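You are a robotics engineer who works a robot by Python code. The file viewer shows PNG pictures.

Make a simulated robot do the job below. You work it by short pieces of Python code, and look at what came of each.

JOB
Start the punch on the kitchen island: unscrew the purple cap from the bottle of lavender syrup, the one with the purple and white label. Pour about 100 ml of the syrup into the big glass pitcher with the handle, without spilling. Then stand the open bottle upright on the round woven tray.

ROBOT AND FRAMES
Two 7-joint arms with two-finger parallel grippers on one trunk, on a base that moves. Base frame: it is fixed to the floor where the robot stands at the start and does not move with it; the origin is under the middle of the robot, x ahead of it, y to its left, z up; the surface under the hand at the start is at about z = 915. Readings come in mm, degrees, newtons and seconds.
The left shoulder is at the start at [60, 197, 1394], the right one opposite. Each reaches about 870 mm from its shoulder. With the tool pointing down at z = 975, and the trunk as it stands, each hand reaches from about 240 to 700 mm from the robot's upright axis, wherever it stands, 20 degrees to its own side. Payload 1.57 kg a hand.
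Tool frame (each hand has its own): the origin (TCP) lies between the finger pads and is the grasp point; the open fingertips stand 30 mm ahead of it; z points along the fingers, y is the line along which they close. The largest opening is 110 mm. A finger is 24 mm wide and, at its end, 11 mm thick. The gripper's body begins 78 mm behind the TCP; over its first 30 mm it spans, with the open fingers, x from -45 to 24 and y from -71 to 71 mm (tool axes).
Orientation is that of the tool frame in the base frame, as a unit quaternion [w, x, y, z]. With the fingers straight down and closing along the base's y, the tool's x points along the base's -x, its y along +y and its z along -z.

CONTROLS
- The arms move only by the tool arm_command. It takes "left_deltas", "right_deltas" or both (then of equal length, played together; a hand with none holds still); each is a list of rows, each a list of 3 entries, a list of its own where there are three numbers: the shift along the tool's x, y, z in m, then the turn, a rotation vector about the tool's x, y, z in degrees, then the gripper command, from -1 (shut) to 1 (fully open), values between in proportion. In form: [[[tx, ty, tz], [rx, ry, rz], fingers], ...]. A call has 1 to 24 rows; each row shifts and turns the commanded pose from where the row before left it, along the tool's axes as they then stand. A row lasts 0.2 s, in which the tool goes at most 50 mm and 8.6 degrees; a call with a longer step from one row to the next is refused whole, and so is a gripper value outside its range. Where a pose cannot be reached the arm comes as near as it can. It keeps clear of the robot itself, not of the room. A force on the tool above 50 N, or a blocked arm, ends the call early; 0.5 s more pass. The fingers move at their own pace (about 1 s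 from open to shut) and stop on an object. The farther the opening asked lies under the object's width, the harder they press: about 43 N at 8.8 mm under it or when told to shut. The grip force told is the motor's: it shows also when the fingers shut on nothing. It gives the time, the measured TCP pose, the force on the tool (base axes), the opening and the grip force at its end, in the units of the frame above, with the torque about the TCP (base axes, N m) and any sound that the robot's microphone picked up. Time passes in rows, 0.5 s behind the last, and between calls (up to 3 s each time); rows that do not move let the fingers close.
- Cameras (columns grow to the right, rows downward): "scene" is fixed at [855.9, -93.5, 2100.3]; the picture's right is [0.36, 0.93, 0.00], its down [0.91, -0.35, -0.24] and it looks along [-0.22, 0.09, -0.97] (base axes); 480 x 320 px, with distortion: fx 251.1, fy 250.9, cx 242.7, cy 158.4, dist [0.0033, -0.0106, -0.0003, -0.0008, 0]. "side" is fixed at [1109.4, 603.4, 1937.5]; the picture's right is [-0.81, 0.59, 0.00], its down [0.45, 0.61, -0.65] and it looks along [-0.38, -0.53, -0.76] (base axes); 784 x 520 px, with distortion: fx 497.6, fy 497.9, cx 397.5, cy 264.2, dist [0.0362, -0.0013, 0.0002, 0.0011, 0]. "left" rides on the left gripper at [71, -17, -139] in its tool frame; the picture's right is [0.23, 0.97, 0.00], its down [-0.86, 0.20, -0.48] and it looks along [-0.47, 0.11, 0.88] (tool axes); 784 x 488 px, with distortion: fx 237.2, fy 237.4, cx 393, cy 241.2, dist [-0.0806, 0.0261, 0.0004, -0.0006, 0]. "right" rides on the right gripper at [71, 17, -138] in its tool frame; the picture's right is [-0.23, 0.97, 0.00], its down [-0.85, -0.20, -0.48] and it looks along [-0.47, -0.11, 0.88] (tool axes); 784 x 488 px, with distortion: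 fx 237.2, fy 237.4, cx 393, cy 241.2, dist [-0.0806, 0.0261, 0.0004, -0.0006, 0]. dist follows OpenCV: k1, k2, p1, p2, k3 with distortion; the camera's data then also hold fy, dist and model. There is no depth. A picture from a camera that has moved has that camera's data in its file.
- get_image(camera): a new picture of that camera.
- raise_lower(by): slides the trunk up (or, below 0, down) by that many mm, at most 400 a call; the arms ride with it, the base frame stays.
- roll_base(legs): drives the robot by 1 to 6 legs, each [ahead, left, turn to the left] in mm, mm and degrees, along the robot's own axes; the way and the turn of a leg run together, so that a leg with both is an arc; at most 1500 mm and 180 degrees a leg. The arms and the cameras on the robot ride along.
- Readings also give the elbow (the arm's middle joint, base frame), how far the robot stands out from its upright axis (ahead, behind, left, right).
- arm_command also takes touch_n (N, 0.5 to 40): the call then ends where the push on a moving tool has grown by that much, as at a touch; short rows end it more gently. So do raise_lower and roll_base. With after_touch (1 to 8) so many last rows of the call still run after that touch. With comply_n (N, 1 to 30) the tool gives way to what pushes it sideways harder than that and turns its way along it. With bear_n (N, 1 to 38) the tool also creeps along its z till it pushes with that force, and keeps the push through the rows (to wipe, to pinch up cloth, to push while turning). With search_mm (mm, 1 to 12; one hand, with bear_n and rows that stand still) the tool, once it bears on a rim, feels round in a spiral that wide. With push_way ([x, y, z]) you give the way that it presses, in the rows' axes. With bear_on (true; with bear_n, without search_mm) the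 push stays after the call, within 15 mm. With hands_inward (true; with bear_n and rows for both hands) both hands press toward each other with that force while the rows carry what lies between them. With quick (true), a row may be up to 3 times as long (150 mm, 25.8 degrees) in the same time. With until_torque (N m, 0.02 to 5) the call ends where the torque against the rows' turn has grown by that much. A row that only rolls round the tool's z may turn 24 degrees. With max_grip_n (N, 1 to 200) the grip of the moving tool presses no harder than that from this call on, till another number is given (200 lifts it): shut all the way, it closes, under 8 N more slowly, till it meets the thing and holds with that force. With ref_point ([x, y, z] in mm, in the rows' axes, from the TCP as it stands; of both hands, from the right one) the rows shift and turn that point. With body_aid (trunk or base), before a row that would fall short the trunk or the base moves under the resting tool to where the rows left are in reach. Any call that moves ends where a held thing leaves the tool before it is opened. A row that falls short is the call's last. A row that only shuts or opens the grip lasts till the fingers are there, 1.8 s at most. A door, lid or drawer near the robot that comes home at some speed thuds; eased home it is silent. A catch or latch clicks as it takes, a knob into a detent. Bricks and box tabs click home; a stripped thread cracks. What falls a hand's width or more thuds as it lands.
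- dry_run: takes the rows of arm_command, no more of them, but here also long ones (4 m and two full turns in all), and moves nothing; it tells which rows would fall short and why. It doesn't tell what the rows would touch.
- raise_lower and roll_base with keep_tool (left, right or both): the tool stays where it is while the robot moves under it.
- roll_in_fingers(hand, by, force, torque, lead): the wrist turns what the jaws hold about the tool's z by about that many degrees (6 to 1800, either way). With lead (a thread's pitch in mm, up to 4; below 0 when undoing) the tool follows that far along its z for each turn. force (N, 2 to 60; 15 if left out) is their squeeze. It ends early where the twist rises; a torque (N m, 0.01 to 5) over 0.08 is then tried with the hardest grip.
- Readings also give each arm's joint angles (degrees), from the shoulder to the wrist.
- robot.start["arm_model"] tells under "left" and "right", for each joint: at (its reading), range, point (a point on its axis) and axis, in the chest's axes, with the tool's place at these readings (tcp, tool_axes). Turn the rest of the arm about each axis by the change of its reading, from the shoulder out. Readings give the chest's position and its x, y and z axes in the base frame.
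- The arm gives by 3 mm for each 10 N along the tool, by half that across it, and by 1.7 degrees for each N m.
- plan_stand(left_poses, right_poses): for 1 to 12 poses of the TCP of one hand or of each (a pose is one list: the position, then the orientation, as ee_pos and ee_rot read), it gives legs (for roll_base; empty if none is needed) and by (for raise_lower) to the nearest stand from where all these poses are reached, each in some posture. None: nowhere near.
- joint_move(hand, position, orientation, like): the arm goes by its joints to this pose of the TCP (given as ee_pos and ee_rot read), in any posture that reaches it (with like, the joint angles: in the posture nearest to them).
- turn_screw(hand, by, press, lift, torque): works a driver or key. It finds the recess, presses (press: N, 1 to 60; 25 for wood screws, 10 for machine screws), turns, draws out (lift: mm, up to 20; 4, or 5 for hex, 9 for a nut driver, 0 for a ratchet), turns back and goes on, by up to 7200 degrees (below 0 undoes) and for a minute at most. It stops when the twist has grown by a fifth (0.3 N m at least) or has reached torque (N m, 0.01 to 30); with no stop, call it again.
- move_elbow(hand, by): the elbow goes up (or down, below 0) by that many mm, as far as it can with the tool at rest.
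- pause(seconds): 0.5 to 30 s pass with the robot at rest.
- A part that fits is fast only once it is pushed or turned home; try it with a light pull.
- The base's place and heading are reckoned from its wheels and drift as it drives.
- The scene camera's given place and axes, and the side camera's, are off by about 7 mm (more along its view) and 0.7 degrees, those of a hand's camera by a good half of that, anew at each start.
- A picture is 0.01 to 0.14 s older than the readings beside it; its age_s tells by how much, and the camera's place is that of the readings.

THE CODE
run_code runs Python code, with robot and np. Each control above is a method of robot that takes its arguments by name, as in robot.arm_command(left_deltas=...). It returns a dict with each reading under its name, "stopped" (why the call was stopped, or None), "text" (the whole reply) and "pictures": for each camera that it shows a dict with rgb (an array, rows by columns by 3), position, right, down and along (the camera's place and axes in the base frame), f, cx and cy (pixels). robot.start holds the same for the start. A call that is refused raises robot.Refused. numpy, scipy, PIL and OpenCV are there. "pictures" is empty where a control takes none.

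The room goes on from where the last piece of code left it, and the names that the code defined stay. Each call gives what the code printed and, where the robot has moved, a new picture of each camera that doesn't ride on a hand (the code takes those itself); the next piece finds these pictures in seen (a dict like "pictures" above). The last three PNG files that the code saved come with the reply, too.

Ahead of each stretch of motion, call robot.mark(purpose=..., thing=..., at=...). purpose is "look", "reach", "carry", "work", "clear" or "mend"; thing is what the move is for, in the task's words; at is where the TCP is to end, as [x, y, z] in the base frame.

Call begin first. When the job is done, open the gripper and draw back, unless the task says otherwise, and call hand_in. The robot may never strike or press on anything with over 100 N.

Request:
begin()

```text
The code runs in /workdir/runs/start0.
clock: 0.0
left_ee_pos: [429.1, 139.0, 1432.9]
left_ee_rot: [0.0, 0.001, 1.0, 0.0]
left_contact_force: [0.6, 0.1, -0.3]
left_wrist_torque: [0.01, 0.02, -0.05]
left_width: 110.0
left_grip_force: 0.1
left_joint angles: [-8.6, 4.6, 0.6, 96.2, -0.1, 79.1, 9.2]
left_elbow: [118.6, 188.7, 1698.3]
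right_ee_pos: [435.1, -223.8, 1363.9]
right_ee_rot: [0.0, 0.0, 1.0, 0.0]
right_contact_force: [0.0, 0.4, -0.8]
right_wrist_torque: [-0.04, 0.02, 0.01]
right_width: 110.1
right_grip_force: 0.0
right_joint angles: [16.0, 7.5, 13.0, 106.0, -1.8, 66.7, -2.3]
right_elbow: [131.9, -212.3, 1694.7]
trunk travel left (down, up): [-889.0, 101.0]
robot x, y, heading: [-1.4, -3.3, 0.1]
stands out: [480.0, 289.0, 273.0, 295.0]
chest position: [2.3, -0.3, 1392.4]
chest axes: [[1.0, 0.0, -0.0017], [0.0, 1.0, 0.0003], [0.0017, -0.0003, 1.0]]
at 0 s; pictures: scene, side
```

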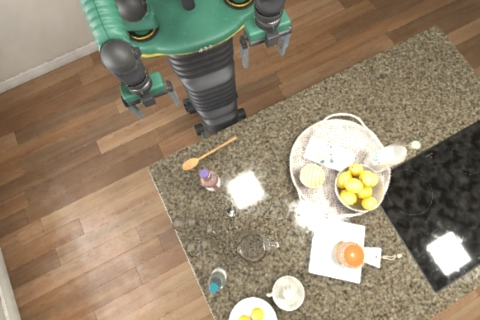

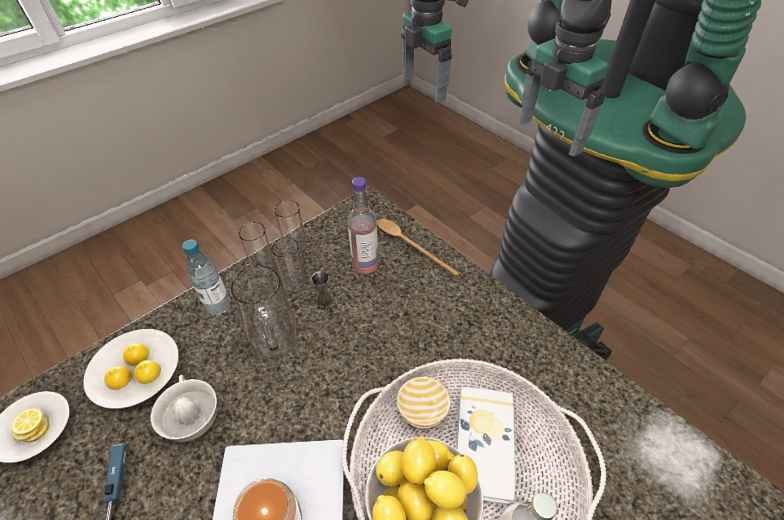

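```python
import numpy as np, cv2, json, os
from PIL import Image
print(os.getcwd())
for k,v in robot.start.items():
    if k not in('pictures','text'): print(k, v)
pics={}
for c in ['scene','side','left','right']:
    r=robot.get_image(camera=c)
    p=r['pictures'][c]
    pics[c]=p
    print(c,{k:v for k,v in p.items() if k!='rgb'})
def save(p,name,box=None,s=2):
    im=Image.fromarray(p['rgb'] if isinstance(p,dict) else p)
    if box: im=im.crop(box)
    im=im.resize((int(im.width*s),int(im.height*s)),Image.LANCZOS)
    im.save(name)
save(pics['scene'],'scene0.png',s=3)
save(pics['left'],'left0.png')
save(pics['right'],'right0.png')
print([m for m in dir(robot) if not m.startswith('_')])
```

```text
/workdir/runs/start0
stopped None
clock 0.0
left_ee_pos [429.1, 139.0, 1432.9]
left_ee_rot [0.0, 0.001, 1.0, 0.0]
left_contact_force [0.6, 0.1, -0.3]
left_wrist_torque [0.01, 0.02, -0.05]
left_width 110.0
left_grip_force 0.1
left_joint angles [-8.6, 4.6, 0.6, 96.2, -0.1, 79.1, 9.2]
left_elbow [118.6, 188.7, 1698.3]
right_ee_pos [435.1, -223.8, 1363.9]
right_ee_rot [0.0, 0.0, 1.0, 0.0]
right_contact_force [0.0, 0.4, -0.8]
right_wrist_torque [-0.04, 0.02, 0.01]
right_width 110.1
right_grip_force 0.0
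right_joint angles [16.0, 7.5, 13.0, 106.0, -1.8, 66.7, -2.3]
right_elbow [131.9, -212.3, 1694.7]
trunk travel left (down, up) [-889.0, 101.0]
robot x, y, heading [-1.4, -3.3, 0.1]
stands out [480.0, 289.0, 273.0, 295.0]
chest position [2.3, -0.3, 1392.4]
chest axes [[1.0, 0.0, -0.0017], [0.0, 1.0, 0.0003], [0.0017, -0.0003, 1.0]]
arm_model {'left': {'at': [-8.63, 4.65, 0.55, 96.24, -0.06, 79.07, 9.2], 'range': [[-129.0, 129.0], [-18.0, 155.0], [-147.0, 147.0], [2.0, 147.0], [-164.0, 164.0], [-115.0, 115.0], [-172.0, 172.0]], 'point': [[57.8, 197.5, -99.0], [57.6, 197.6, 1.0], [64.9, 196.4, 93.9], [116.9, 188.2, 307.8], [219.4, 171.6, 324.2], [423.4, 138.6, 284.8], [423.6, 138.6, 214.8]], 'axis': [[-0.0017, 0.0003, 1.0], [0.15, 0.9887, 0.0], [-0.0784, 0.0119, -0.9969], [0.1596, 0.9872, -0.0008], [-0.9697, 0.1569, 0.1871], [0.1597, 0.9872, 0.0002], [-0.0026, 0.0002, 1.0]], 'slides': [False, False, False, False, False, False, False], 'tcp': [424.1, 138.6, 41.8], 'tool_axes': [[-1.0, -0.0001, -0.0026], [-0.0001, 1.0, -0.0002], [0.0026, -0.0002, -1.0]]}, 'right': {'at': [15.98, 7.45, 13.03, 105.96, -1.84, 66.75, -2.34], 'range': [[-129.0, 129.0], [-18.0, 155.0], [-147.0, 147.0], [2.0, 147.0], [-164.0, 164.0], [-115.0, 115.0], [-172.0, 172.0]], 'point': [[57.8, -196.9, -98.9], [57.6, -196.8, 1.1], [69.1, -200.1, 93.5], [131.0, -209.6, 304.8], [235.8, -215.0, 298.5], [429.1, -222.9, 215.9], [429.3, -222.9, 145.9]], 'axis': [[0.0017, -0.0003, -1.0], [0.2753, 0.9614, 0.0002], [0.123, -0.0355, 0.9918], [0.0532, 0.9982, 0.0291], [0.9189, -0.0376, -0.3926], [0.0407, 0.9992, -0.0004], [0.0023, -0.0005, -1.0]], 'slides': [False, False, False, False, False, False, False], 'tcp': [429.7, -223.0, -27.1], 'tool_axes': [[-1.0, -0.0002, -0.0023], [-0.0002, 1.0, -0.0005], [0.0023, -0.0005,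 -1.0]]}}
scene {'position': array([ 855.9,  -93.5, 2100.3]), 'right': array([0.3598, 0.933 , 0.    ]), 'down': array([ 0.9064, -0.3496, -0.2371]), 'along': array([-0.2212,  0.0853, -0.9715]), 'f': 251.1, 'cx': 242.7, 'cy': 158.4, 'fy': 250.9, 'dist': array([ 0.0033, -0.0106, -0.0003, -0.0008,  0.    ]), 'model': 'radial', 'age_s': 0.093}
side {'position': array([1109.4,  603.4, 1937.5]), 'right': array([-0.8094,  0.5873,  0.    ]), 'down': array([ 0.4459,  0.6145, -0.6508]), 'along': array([-0.3822, -0.5267, -0.7593]), 'f': 497.6, 'cx': 397.5, 'cy': 264.2, 'fy': 497.9, 'dist': array([ 0.0362, -0.0013,  0.0002,  0.0011,  0.    ]), 'model': 'radial', 'age_s': 0.08}
left {'position': array([ 358.5,  121.7, 1571.1]), 'right': array([-2.263e-01,  9.740e-01, -2.000e-04]), 'down': array([0.855 , 0.1987, 0.4791]), 'along': array([ 0.4667,  0.1082, -0.8777]), 'f': 237.2, 'cx': 393.0, 'cy': 241.2, 'fy': 237.4, 'dist': array([-0.0806,  0.0261,  0.0004, -0.0006,  0.    ]), 'model': 'radial', 'age_s': 0.078}
right {'position': array([ 361.9, -207.7, 1501.9]), 'right': array([ 2.266e-01,  9.740e-01, -5.000e-04]), 'down': array([ 0.855 , -0.1987,  0.4792]), 'along': array([ 0.4666, -0.1091, -0.8777]), 'f': 237.2, 'cx': 393.0, 'cy': 241.2, 'fy': 237.4, 'dist': array([-0.0806,  0.0261,  0.0004, -0.0006,  0.    ]), 'model': 'radial', 'age_s': 0.094}
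['Refused', 'start']
at 0 s; pictures: scene0.png, left0.png, right0.png
```

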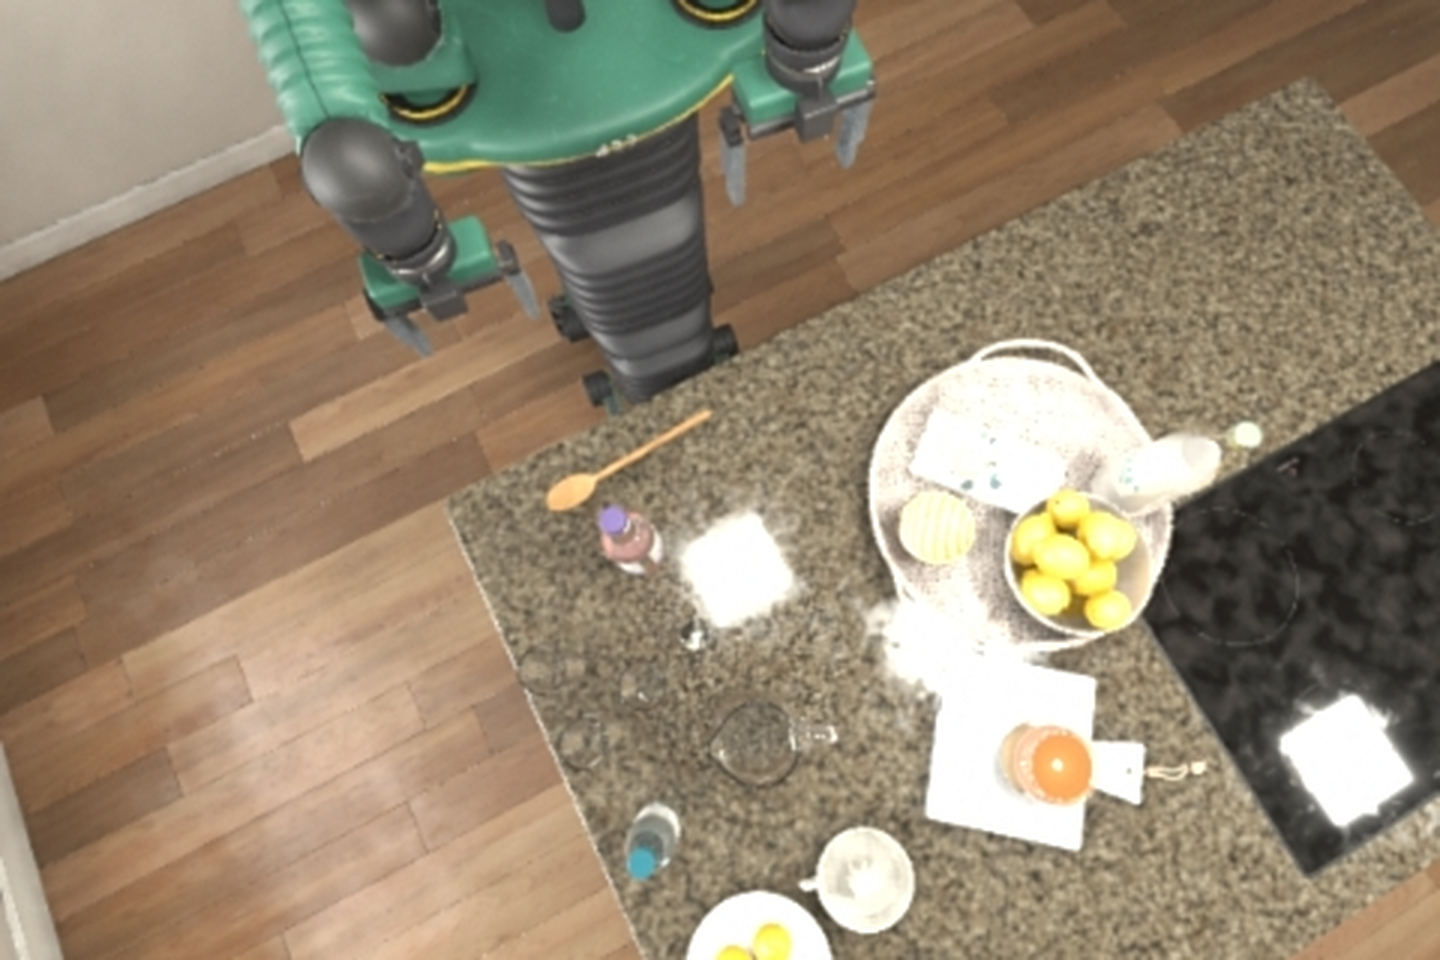

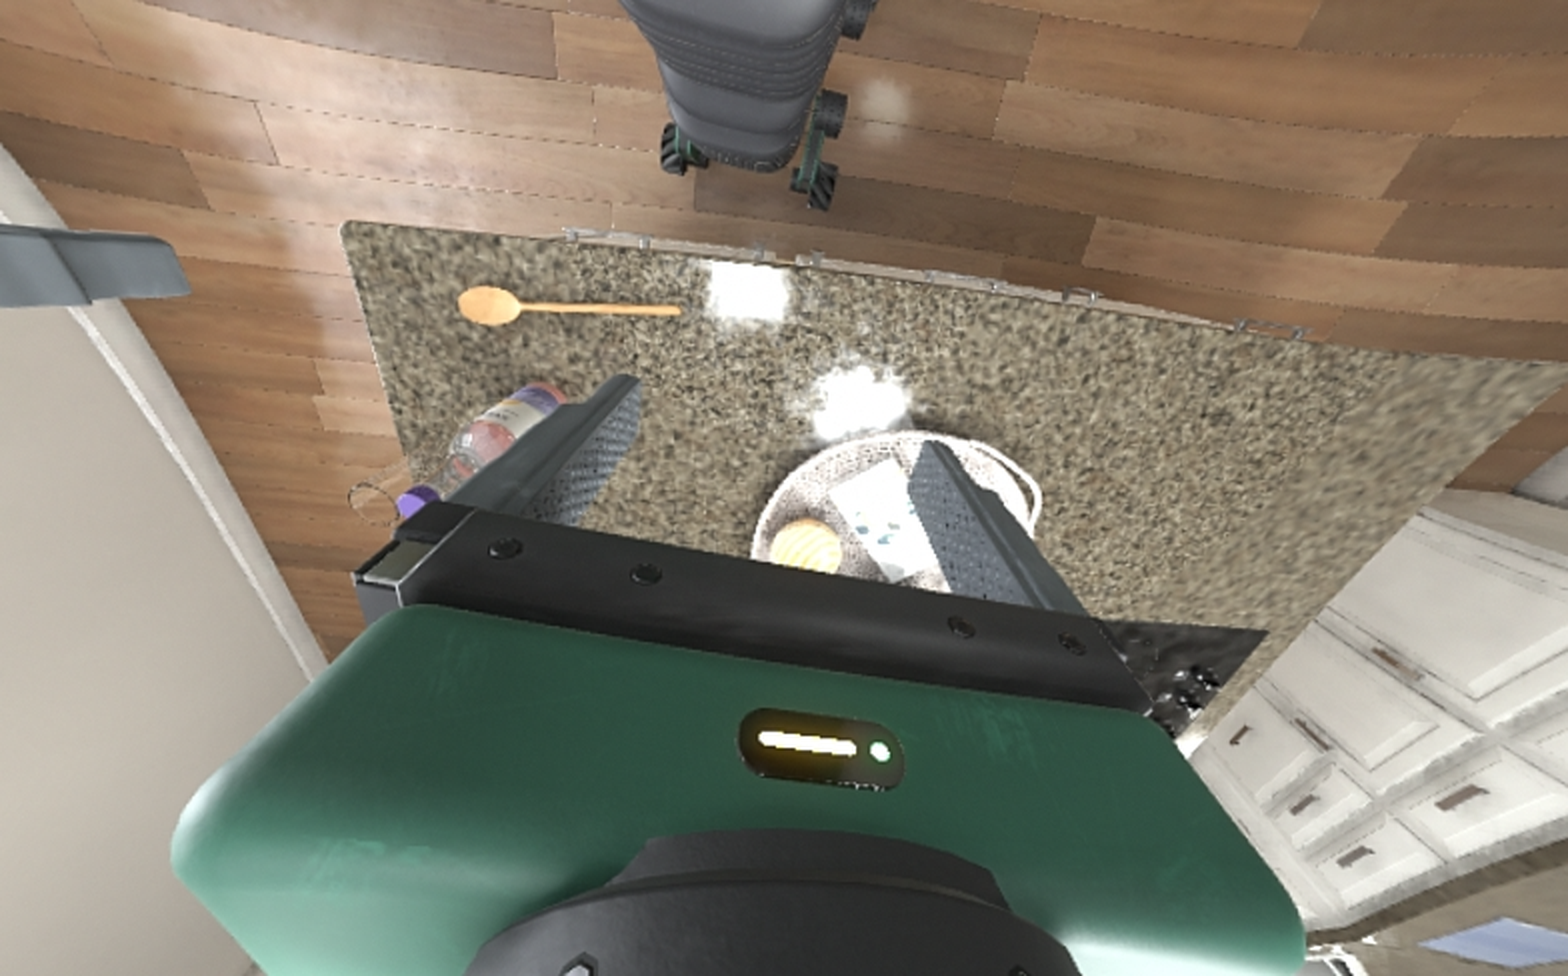

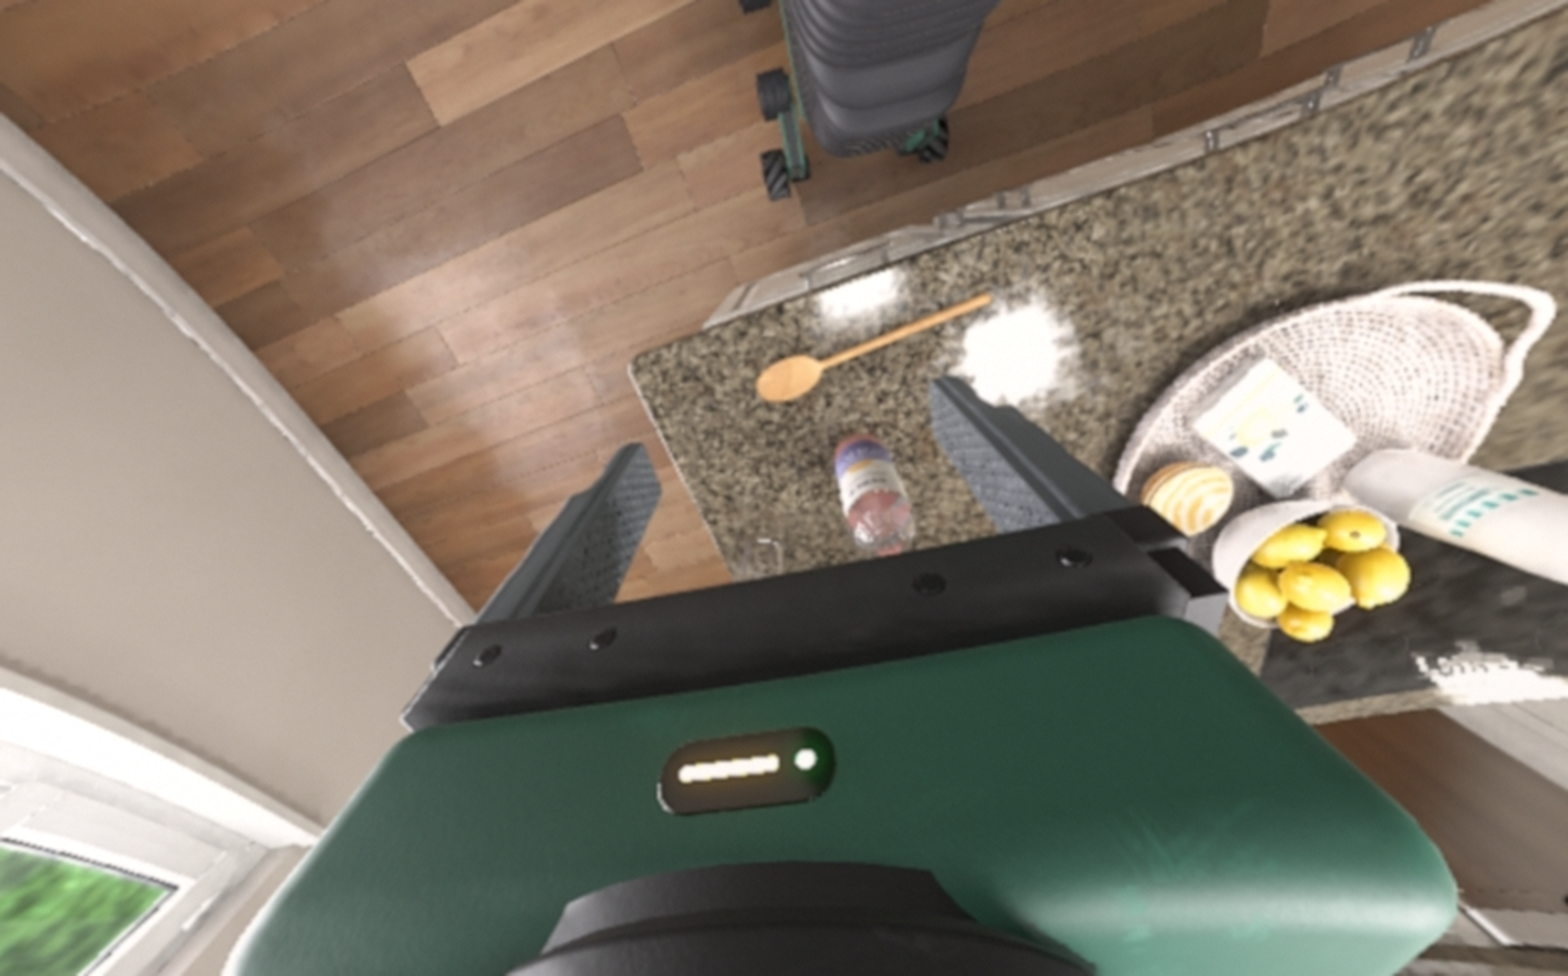

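```python
def avg(c,n=6):
    ims=[]
    for i in range(n):
        p=robot.get_image(camera=c)['pictures'][c]; ims.append(p['rgb'].astype(float))
    p=dict(p); p['rgb']=np.clip(np.mean(ims,0),0,255).astype(np.uint8); return p
for c in ['scene','side','left','right']: pics[c]=avg(c,4)
P0=dict(pics)
from PIL import ImageDraw
def zoom(p,name,box,s,grid=20,pts=None):
    im=Image.fromarray(p['rgb']).crop(box).resize((int((box[2]-box[0])*s),int((box[3]-box[1])*s)),Image.BICUBIC)
    d=ImageDraw.Draw(im)
    if grid:
        for x in range((box[0]//grid+1)*grid,box[2],grid):
            X=(x+.5-box[0])*s; d.line([(X,0),(X,10)],fill=(255,255,0)); d.text((X+2,10),str(x),fill=(255,255,0))
        for y in range((box[1]//grid+1)*grid,box[3],grid):
            Y=(y+.5-box[1])*s; d.line([(0,Y),(10,Y)],fill=(255,255,0)); d.text((12,Y-5),str(y),fill=(255,255,0))
    if pts is not None:
        for q in pts:
            X=(q[0]+.5-box[0])*s;Y=(q[1]+.5-box[1])*s
            d.ellipse([X-1.2,Y-1.2,X+1.2,Y+1.2],fill=(0,255,0))
    im.save(name)
zoom(P0['side'],'a.png',(320,165,410,285),9,10)
zoom(P0['side'],'b.png',(170,185,350,375),6,10)
zoom(P0['scene'],'c.png',(170,150,300,300),7,10)
```

```text
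at 0 s; pictures: a.png, b.png, c.png
```

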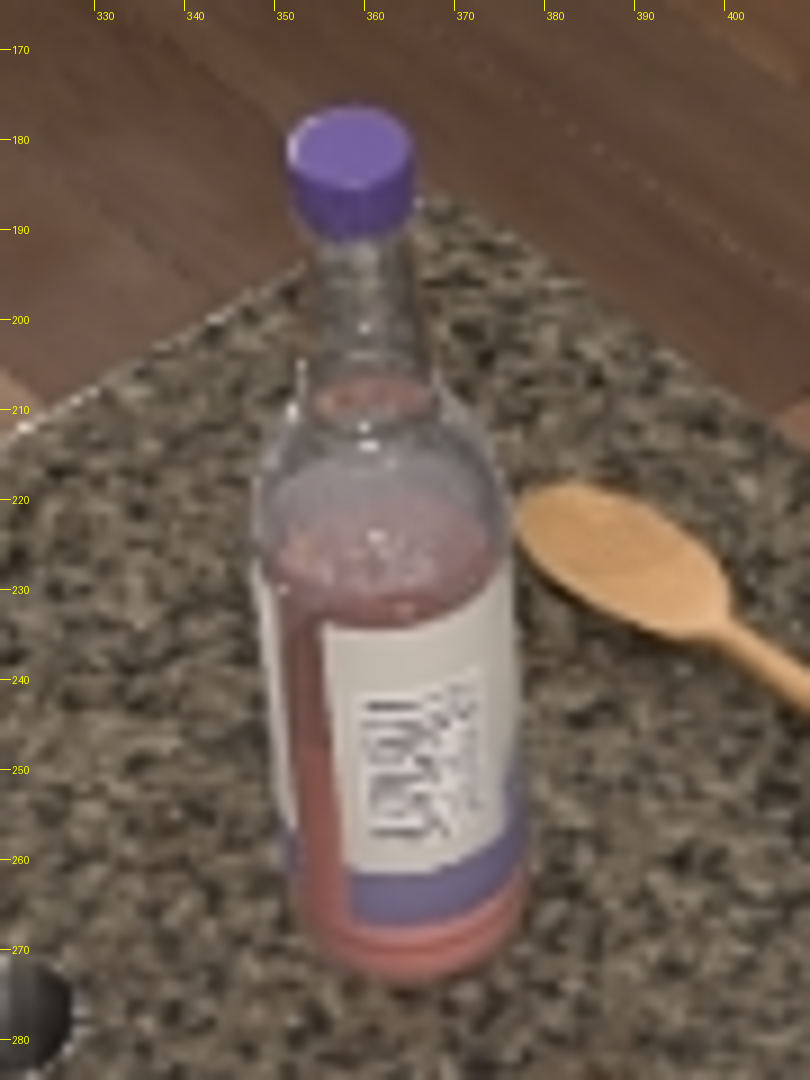

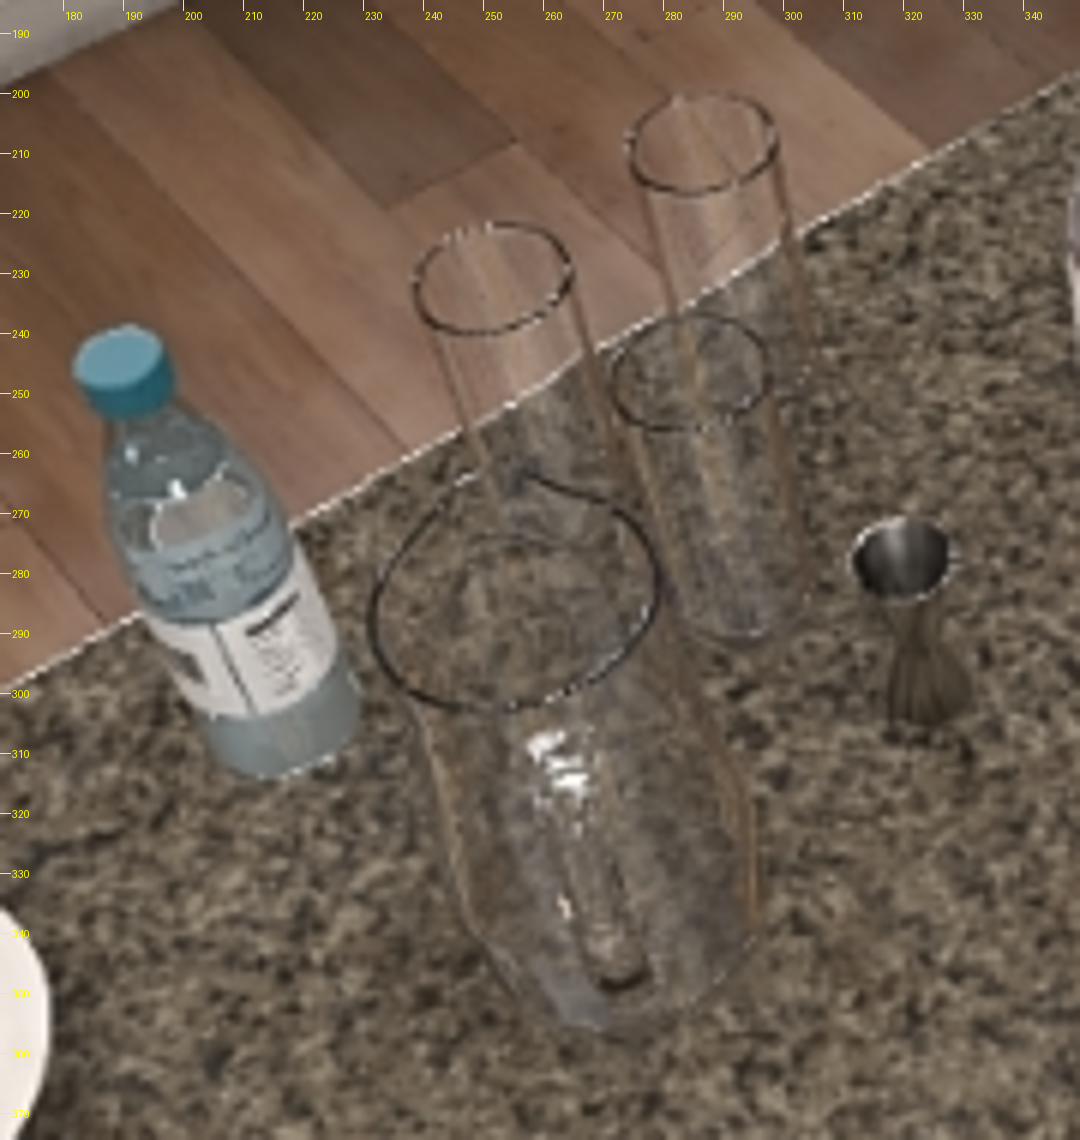

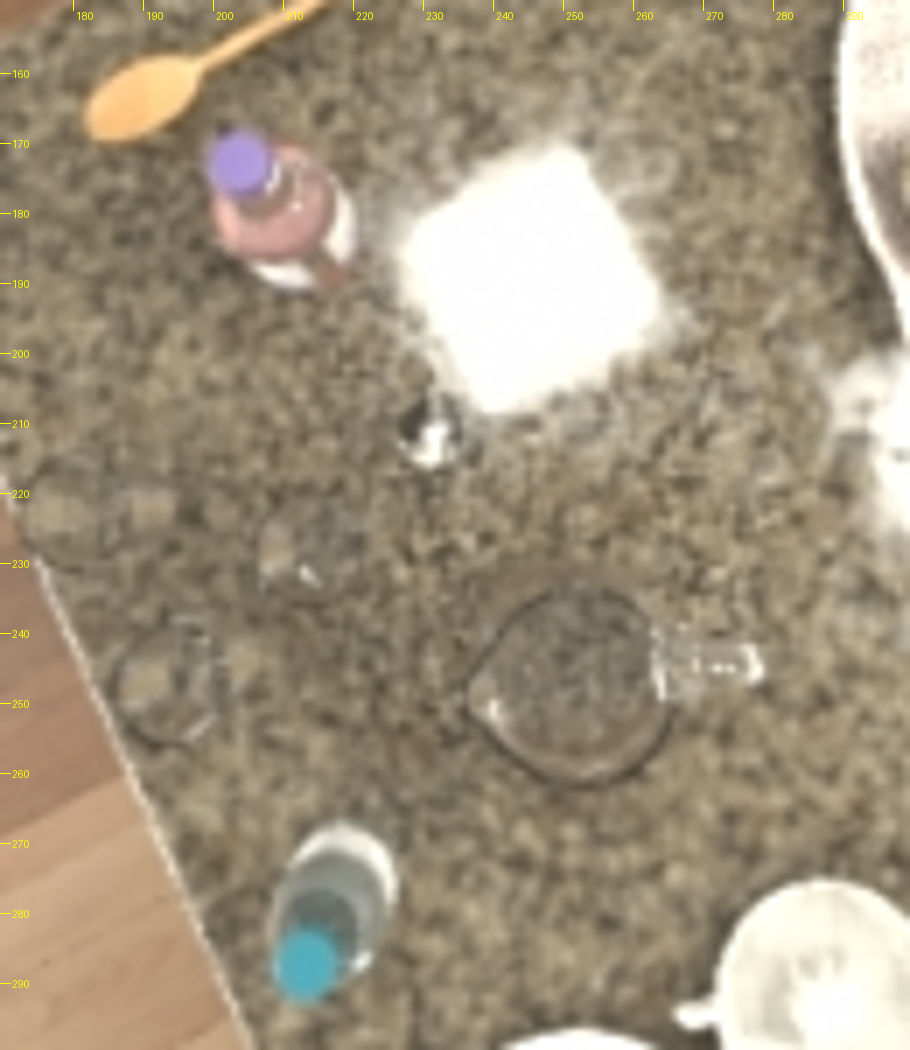

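```python
from scipy.spatial.transform import Rotation as Rot, Slerp
from scipy.optimize import least_squares
np.set_printoptions(precision=2,suppress=True,linewidth=160)
def K(p): return np.array([[p['f'],0,p['cx']],[0,p['fy'],p['cy']],[0,0,1.]])
def CR(p): return np.array([p['right'],p['down'],p['along']],float)
def ray(p,uv):
    n=cv2.undistortPointsIter(np.array([[uv]],float),K(p),np.array(p['dist'],float),None,None,(cv2.TERM_CRITERIA_COUNT|cv2.TERM_CRITERIA_EPS,100,1e-9))[0,0]
    d=CR(p).T@np.array([n[0],n[1],1]); return np.array(p['position'],float),d/np.linalg.norm(d)
def proj(p,X):
    X=np.atleast_2d(np.array(X,float)); Xc=(X-p['position'])@CR(p).T
    return cv2.projectPoints(Xc,np.zeros(3),np.zeros(3),K(p),np.array(p['dist'],float))[0][:,0]
def onz(p,uv,z):
    o,d=ray(p,uv); return o+d*(z-o[2])/d[2]
def tri(*obs):
    A=np.zeros((3,3));b=np.zeros(3);rs=[]
    for p,uv in obs:
        o,d=ray(p,uv);M=np.eye(3)-np.outer(d,d);A+=M;b+=M@o;rs.append((o,M))
    X=np.linalg.solve(A,b); return X,np.array([np.linalg.norm(M@(X-o)) for o,M in rs])
def zc(box,s,x,y): return (box[0]+x/s-.5,box[1]+y/s-.5)
A=lambda x,y: zc((320,165),9,x,y); B=lambda x,y: zc((170,185),6,x,y); C=lambda x,y: zc((170,150),7,x,y)
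sd,sc=P0['side'],P0['scene']
print('cap',tri((sd,A(351,147)),(sc,C(239,162))))
print('teal cap',tri((sd,B(120,355)),(sc,C(305,967))))
print('jigger',tri((sd,B(902,559)),(sc,C(431,432))))
print('pitcher',tri((sd,B(514,598)),(sc,C(580,686))))
print('spout',tri((sd,B(498,469)),(sc,C(469,700))))
print('g1',tri((sd,B(702,143)),(sc,C(72,513))))
print('g2',tri((sd,B(493,278)),(sc,C(166,688))))
print('g3',tri((sd,B(690,372)),(sc,C(311,552))))
zoom(P0['side'],'a.png',(330,340,630,520),5,20)
zoom(P0['scene'],'b.png',(280,100,430,230),8,10)
zoom(P0['right'],'c.png',(540,120,784,330),6,20)
```

```text
cap (array([ 653.4 , -168.76, 1193.06]), array([5.63, 5.63]))
teal cap (array([1037.85, -275.86, 1127.97]), array([1.13, 1.13]))
jigger (array([ 808.41, -128.99,  990.34]), array([3.87, 3.87]))
pitcher (array([ 966.34,  -97.3 , 1114.25]), array([3.56, 3.56]))
spout (array([ 948.45, -153.67, 1117.51]), array([0.51, 0.51]))
g1 (array([ 779.15, -337.49, 1047.18]), array([3.8, 3.8]))
g2 (array([ 888.86, -316.86, 1045.85]), array([2.32, 2.32]))
g3 (array([ 848.96, -214.58, 1053.03]), array([3.01, 3.01]))
at 0 s; pictures: a.png, b.png, c.png
```

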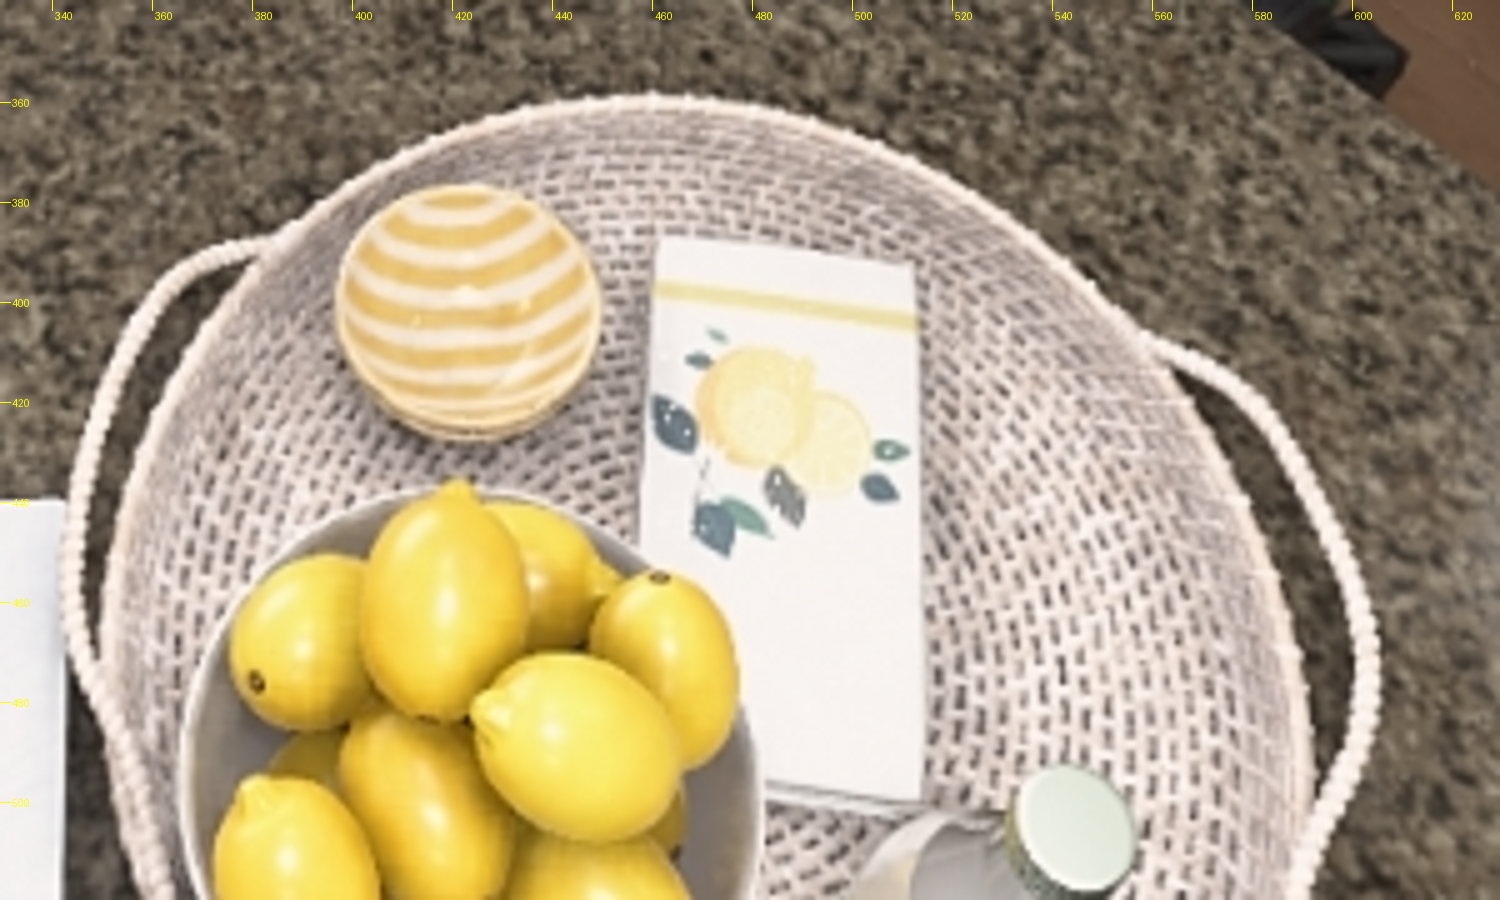

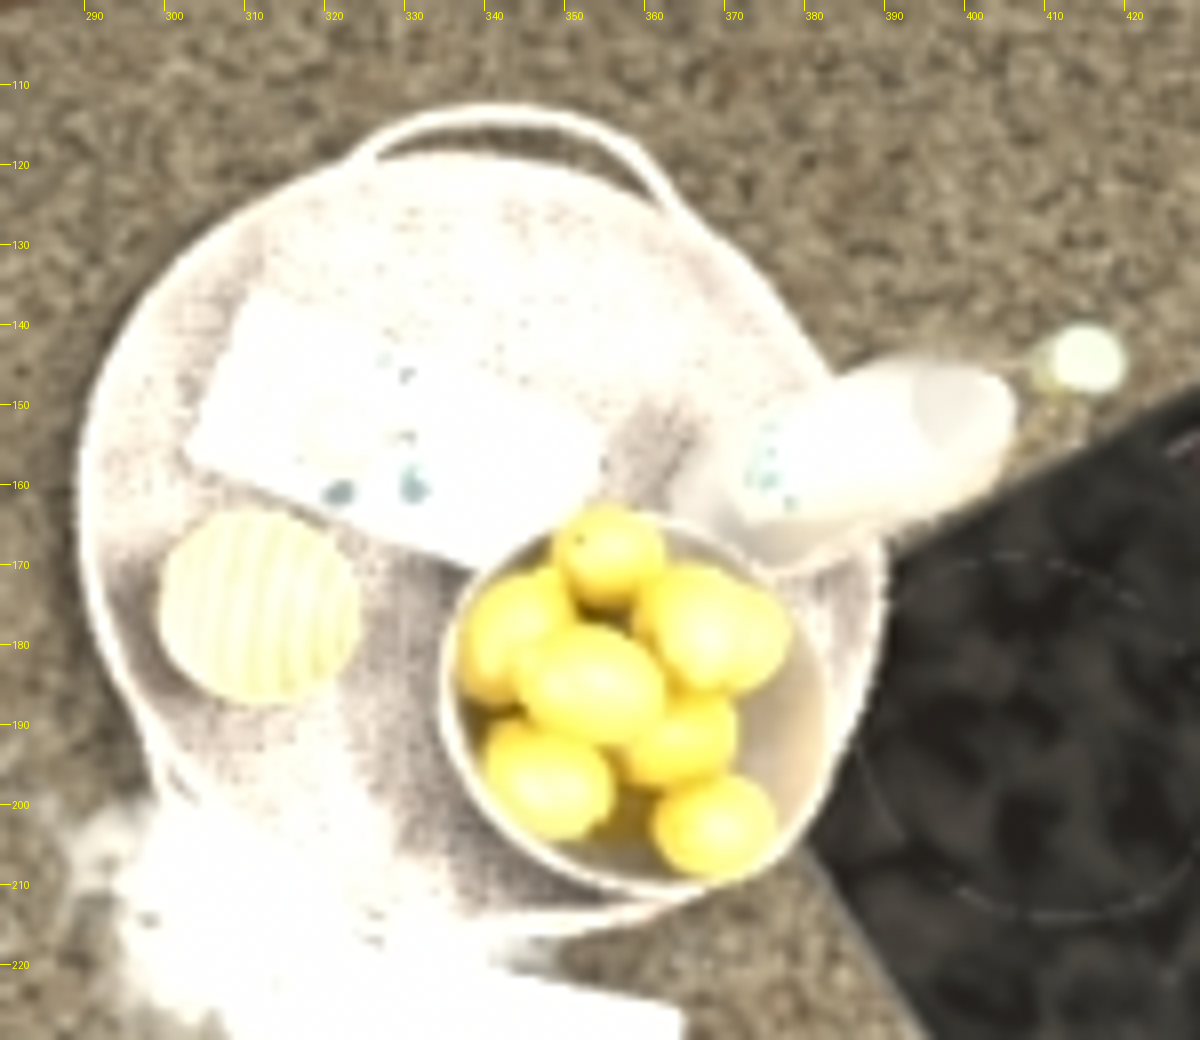

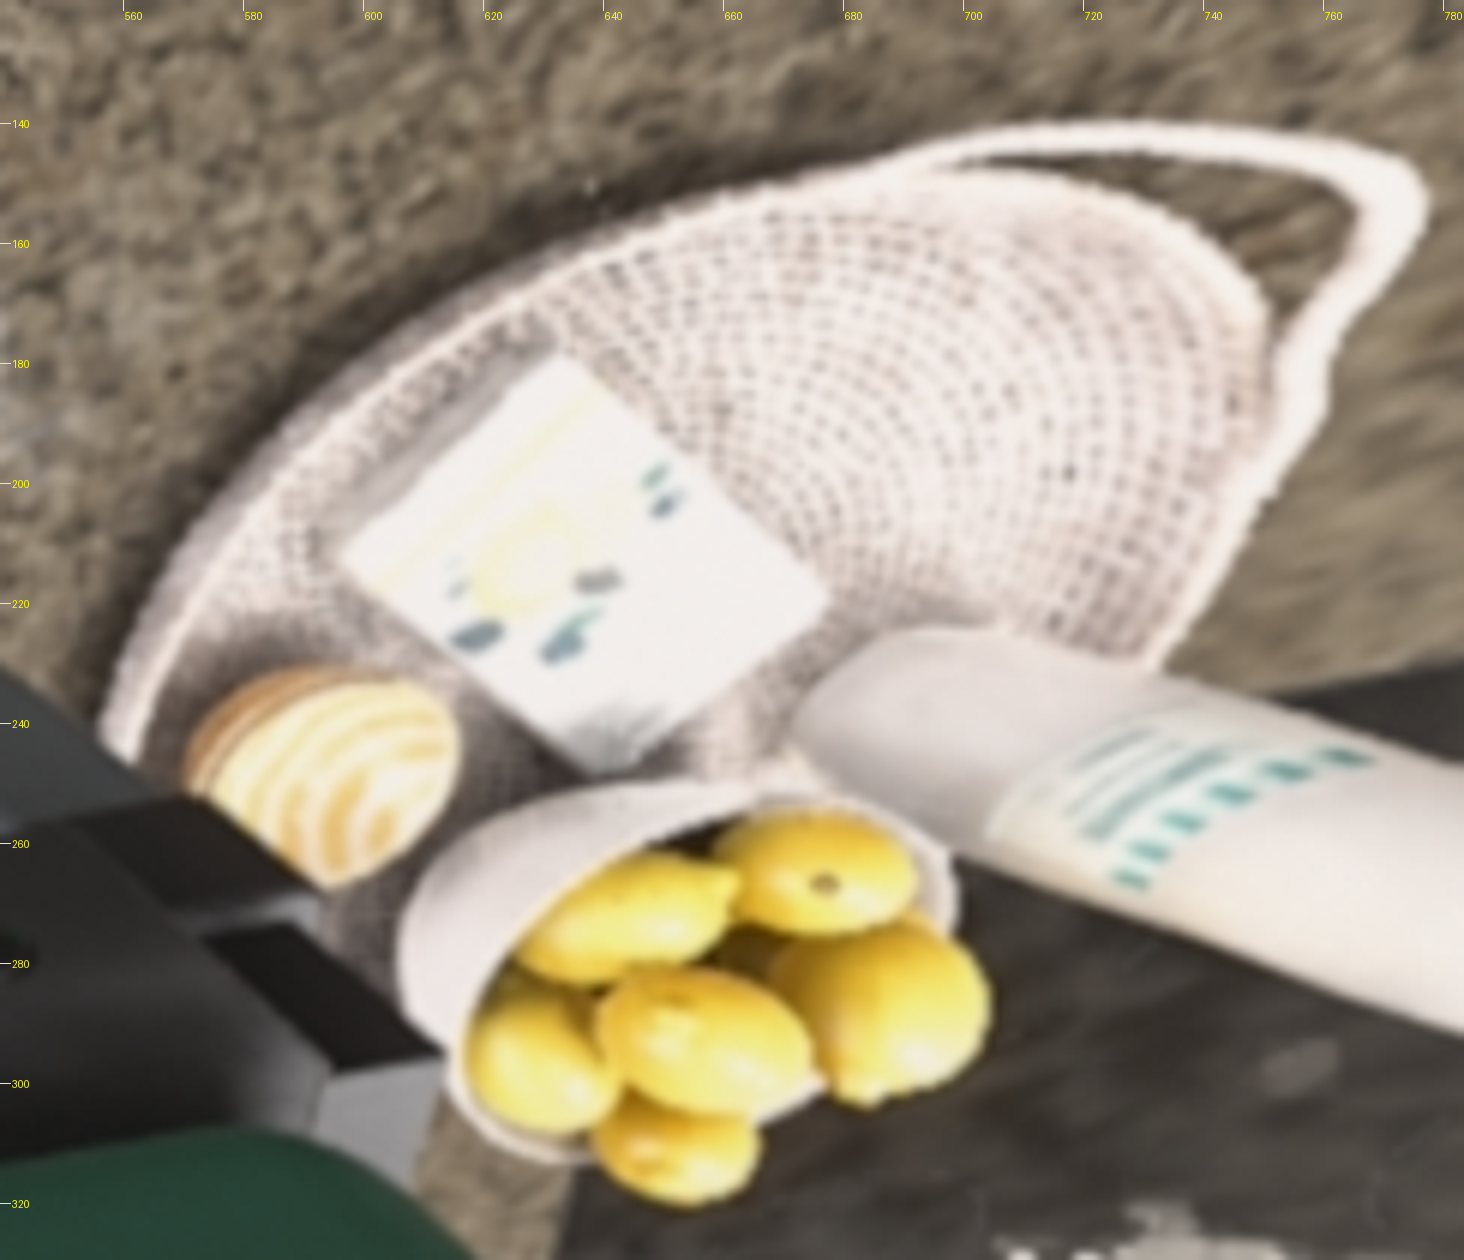

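```python
def q2R(q): return Rot.from_quat([q[1],q[2],q[3],q[0]]).as_matrix()
def R2q(R):
    q=Rot.from_matrix(R).as_quat(); return [float(q[3]),float(q[0]),float(q[1]),float(q[2])]
st=robot.start
tips=[]
for h in ['left','right']:
    R=q2R(st[h+'_ee_rot']);t=np.array(st[h+'_ee_pos'])
    for sy in (-1,1):
        for yy in (55,60): tips.append(t+R@np.array([0,sy*yy,30]))
tips=np.array(tips);print(tips)
zoom(sd,'a.png',(390,0,620,170),6,10,pts=proj(sd,tips))
zoom(sc,'b.png',(110,10,300,130),8,10,pts=proj(sc,tips))
zoom(P0['left'],'c.png',(160,90,530,310),4.2,20)
print(proj(sd,tips),proj(sc,tips))
```

```text
[[ 428.99   84.   1402.9 ]
 [ 428.98   79.   1402.9 ]
 [ 429.21  194.   1402.9 ]
 [ 429.22  199.   1402.9 ]
 [ 435.1  -278.8  1333.9 ]
 [ 435.1  -283.8  1333.9 ]
 [ 435.1  -168.8  1333.9 ]
 [ 435.1  -163.8  1333.9 ]]
[[528.48 117.8 ]
 [526.56 116.57]
 [573.89 146.49]
 [576.1  147.89]
 [409.3   73.49]
 [408.03  72.61]
 [438.64  93.89]
 [440.05  94.86]] [[246.51  67.93]
 [245.02  68.44]
 [278.84  56.95]
 [280.29  56.46]
 [143.48 117.16]
 [142.   117.67]
 [175.66 106.02]
 [177.11 105.52]]
at 0 s; pictures: a.png, b.png, c.png
```

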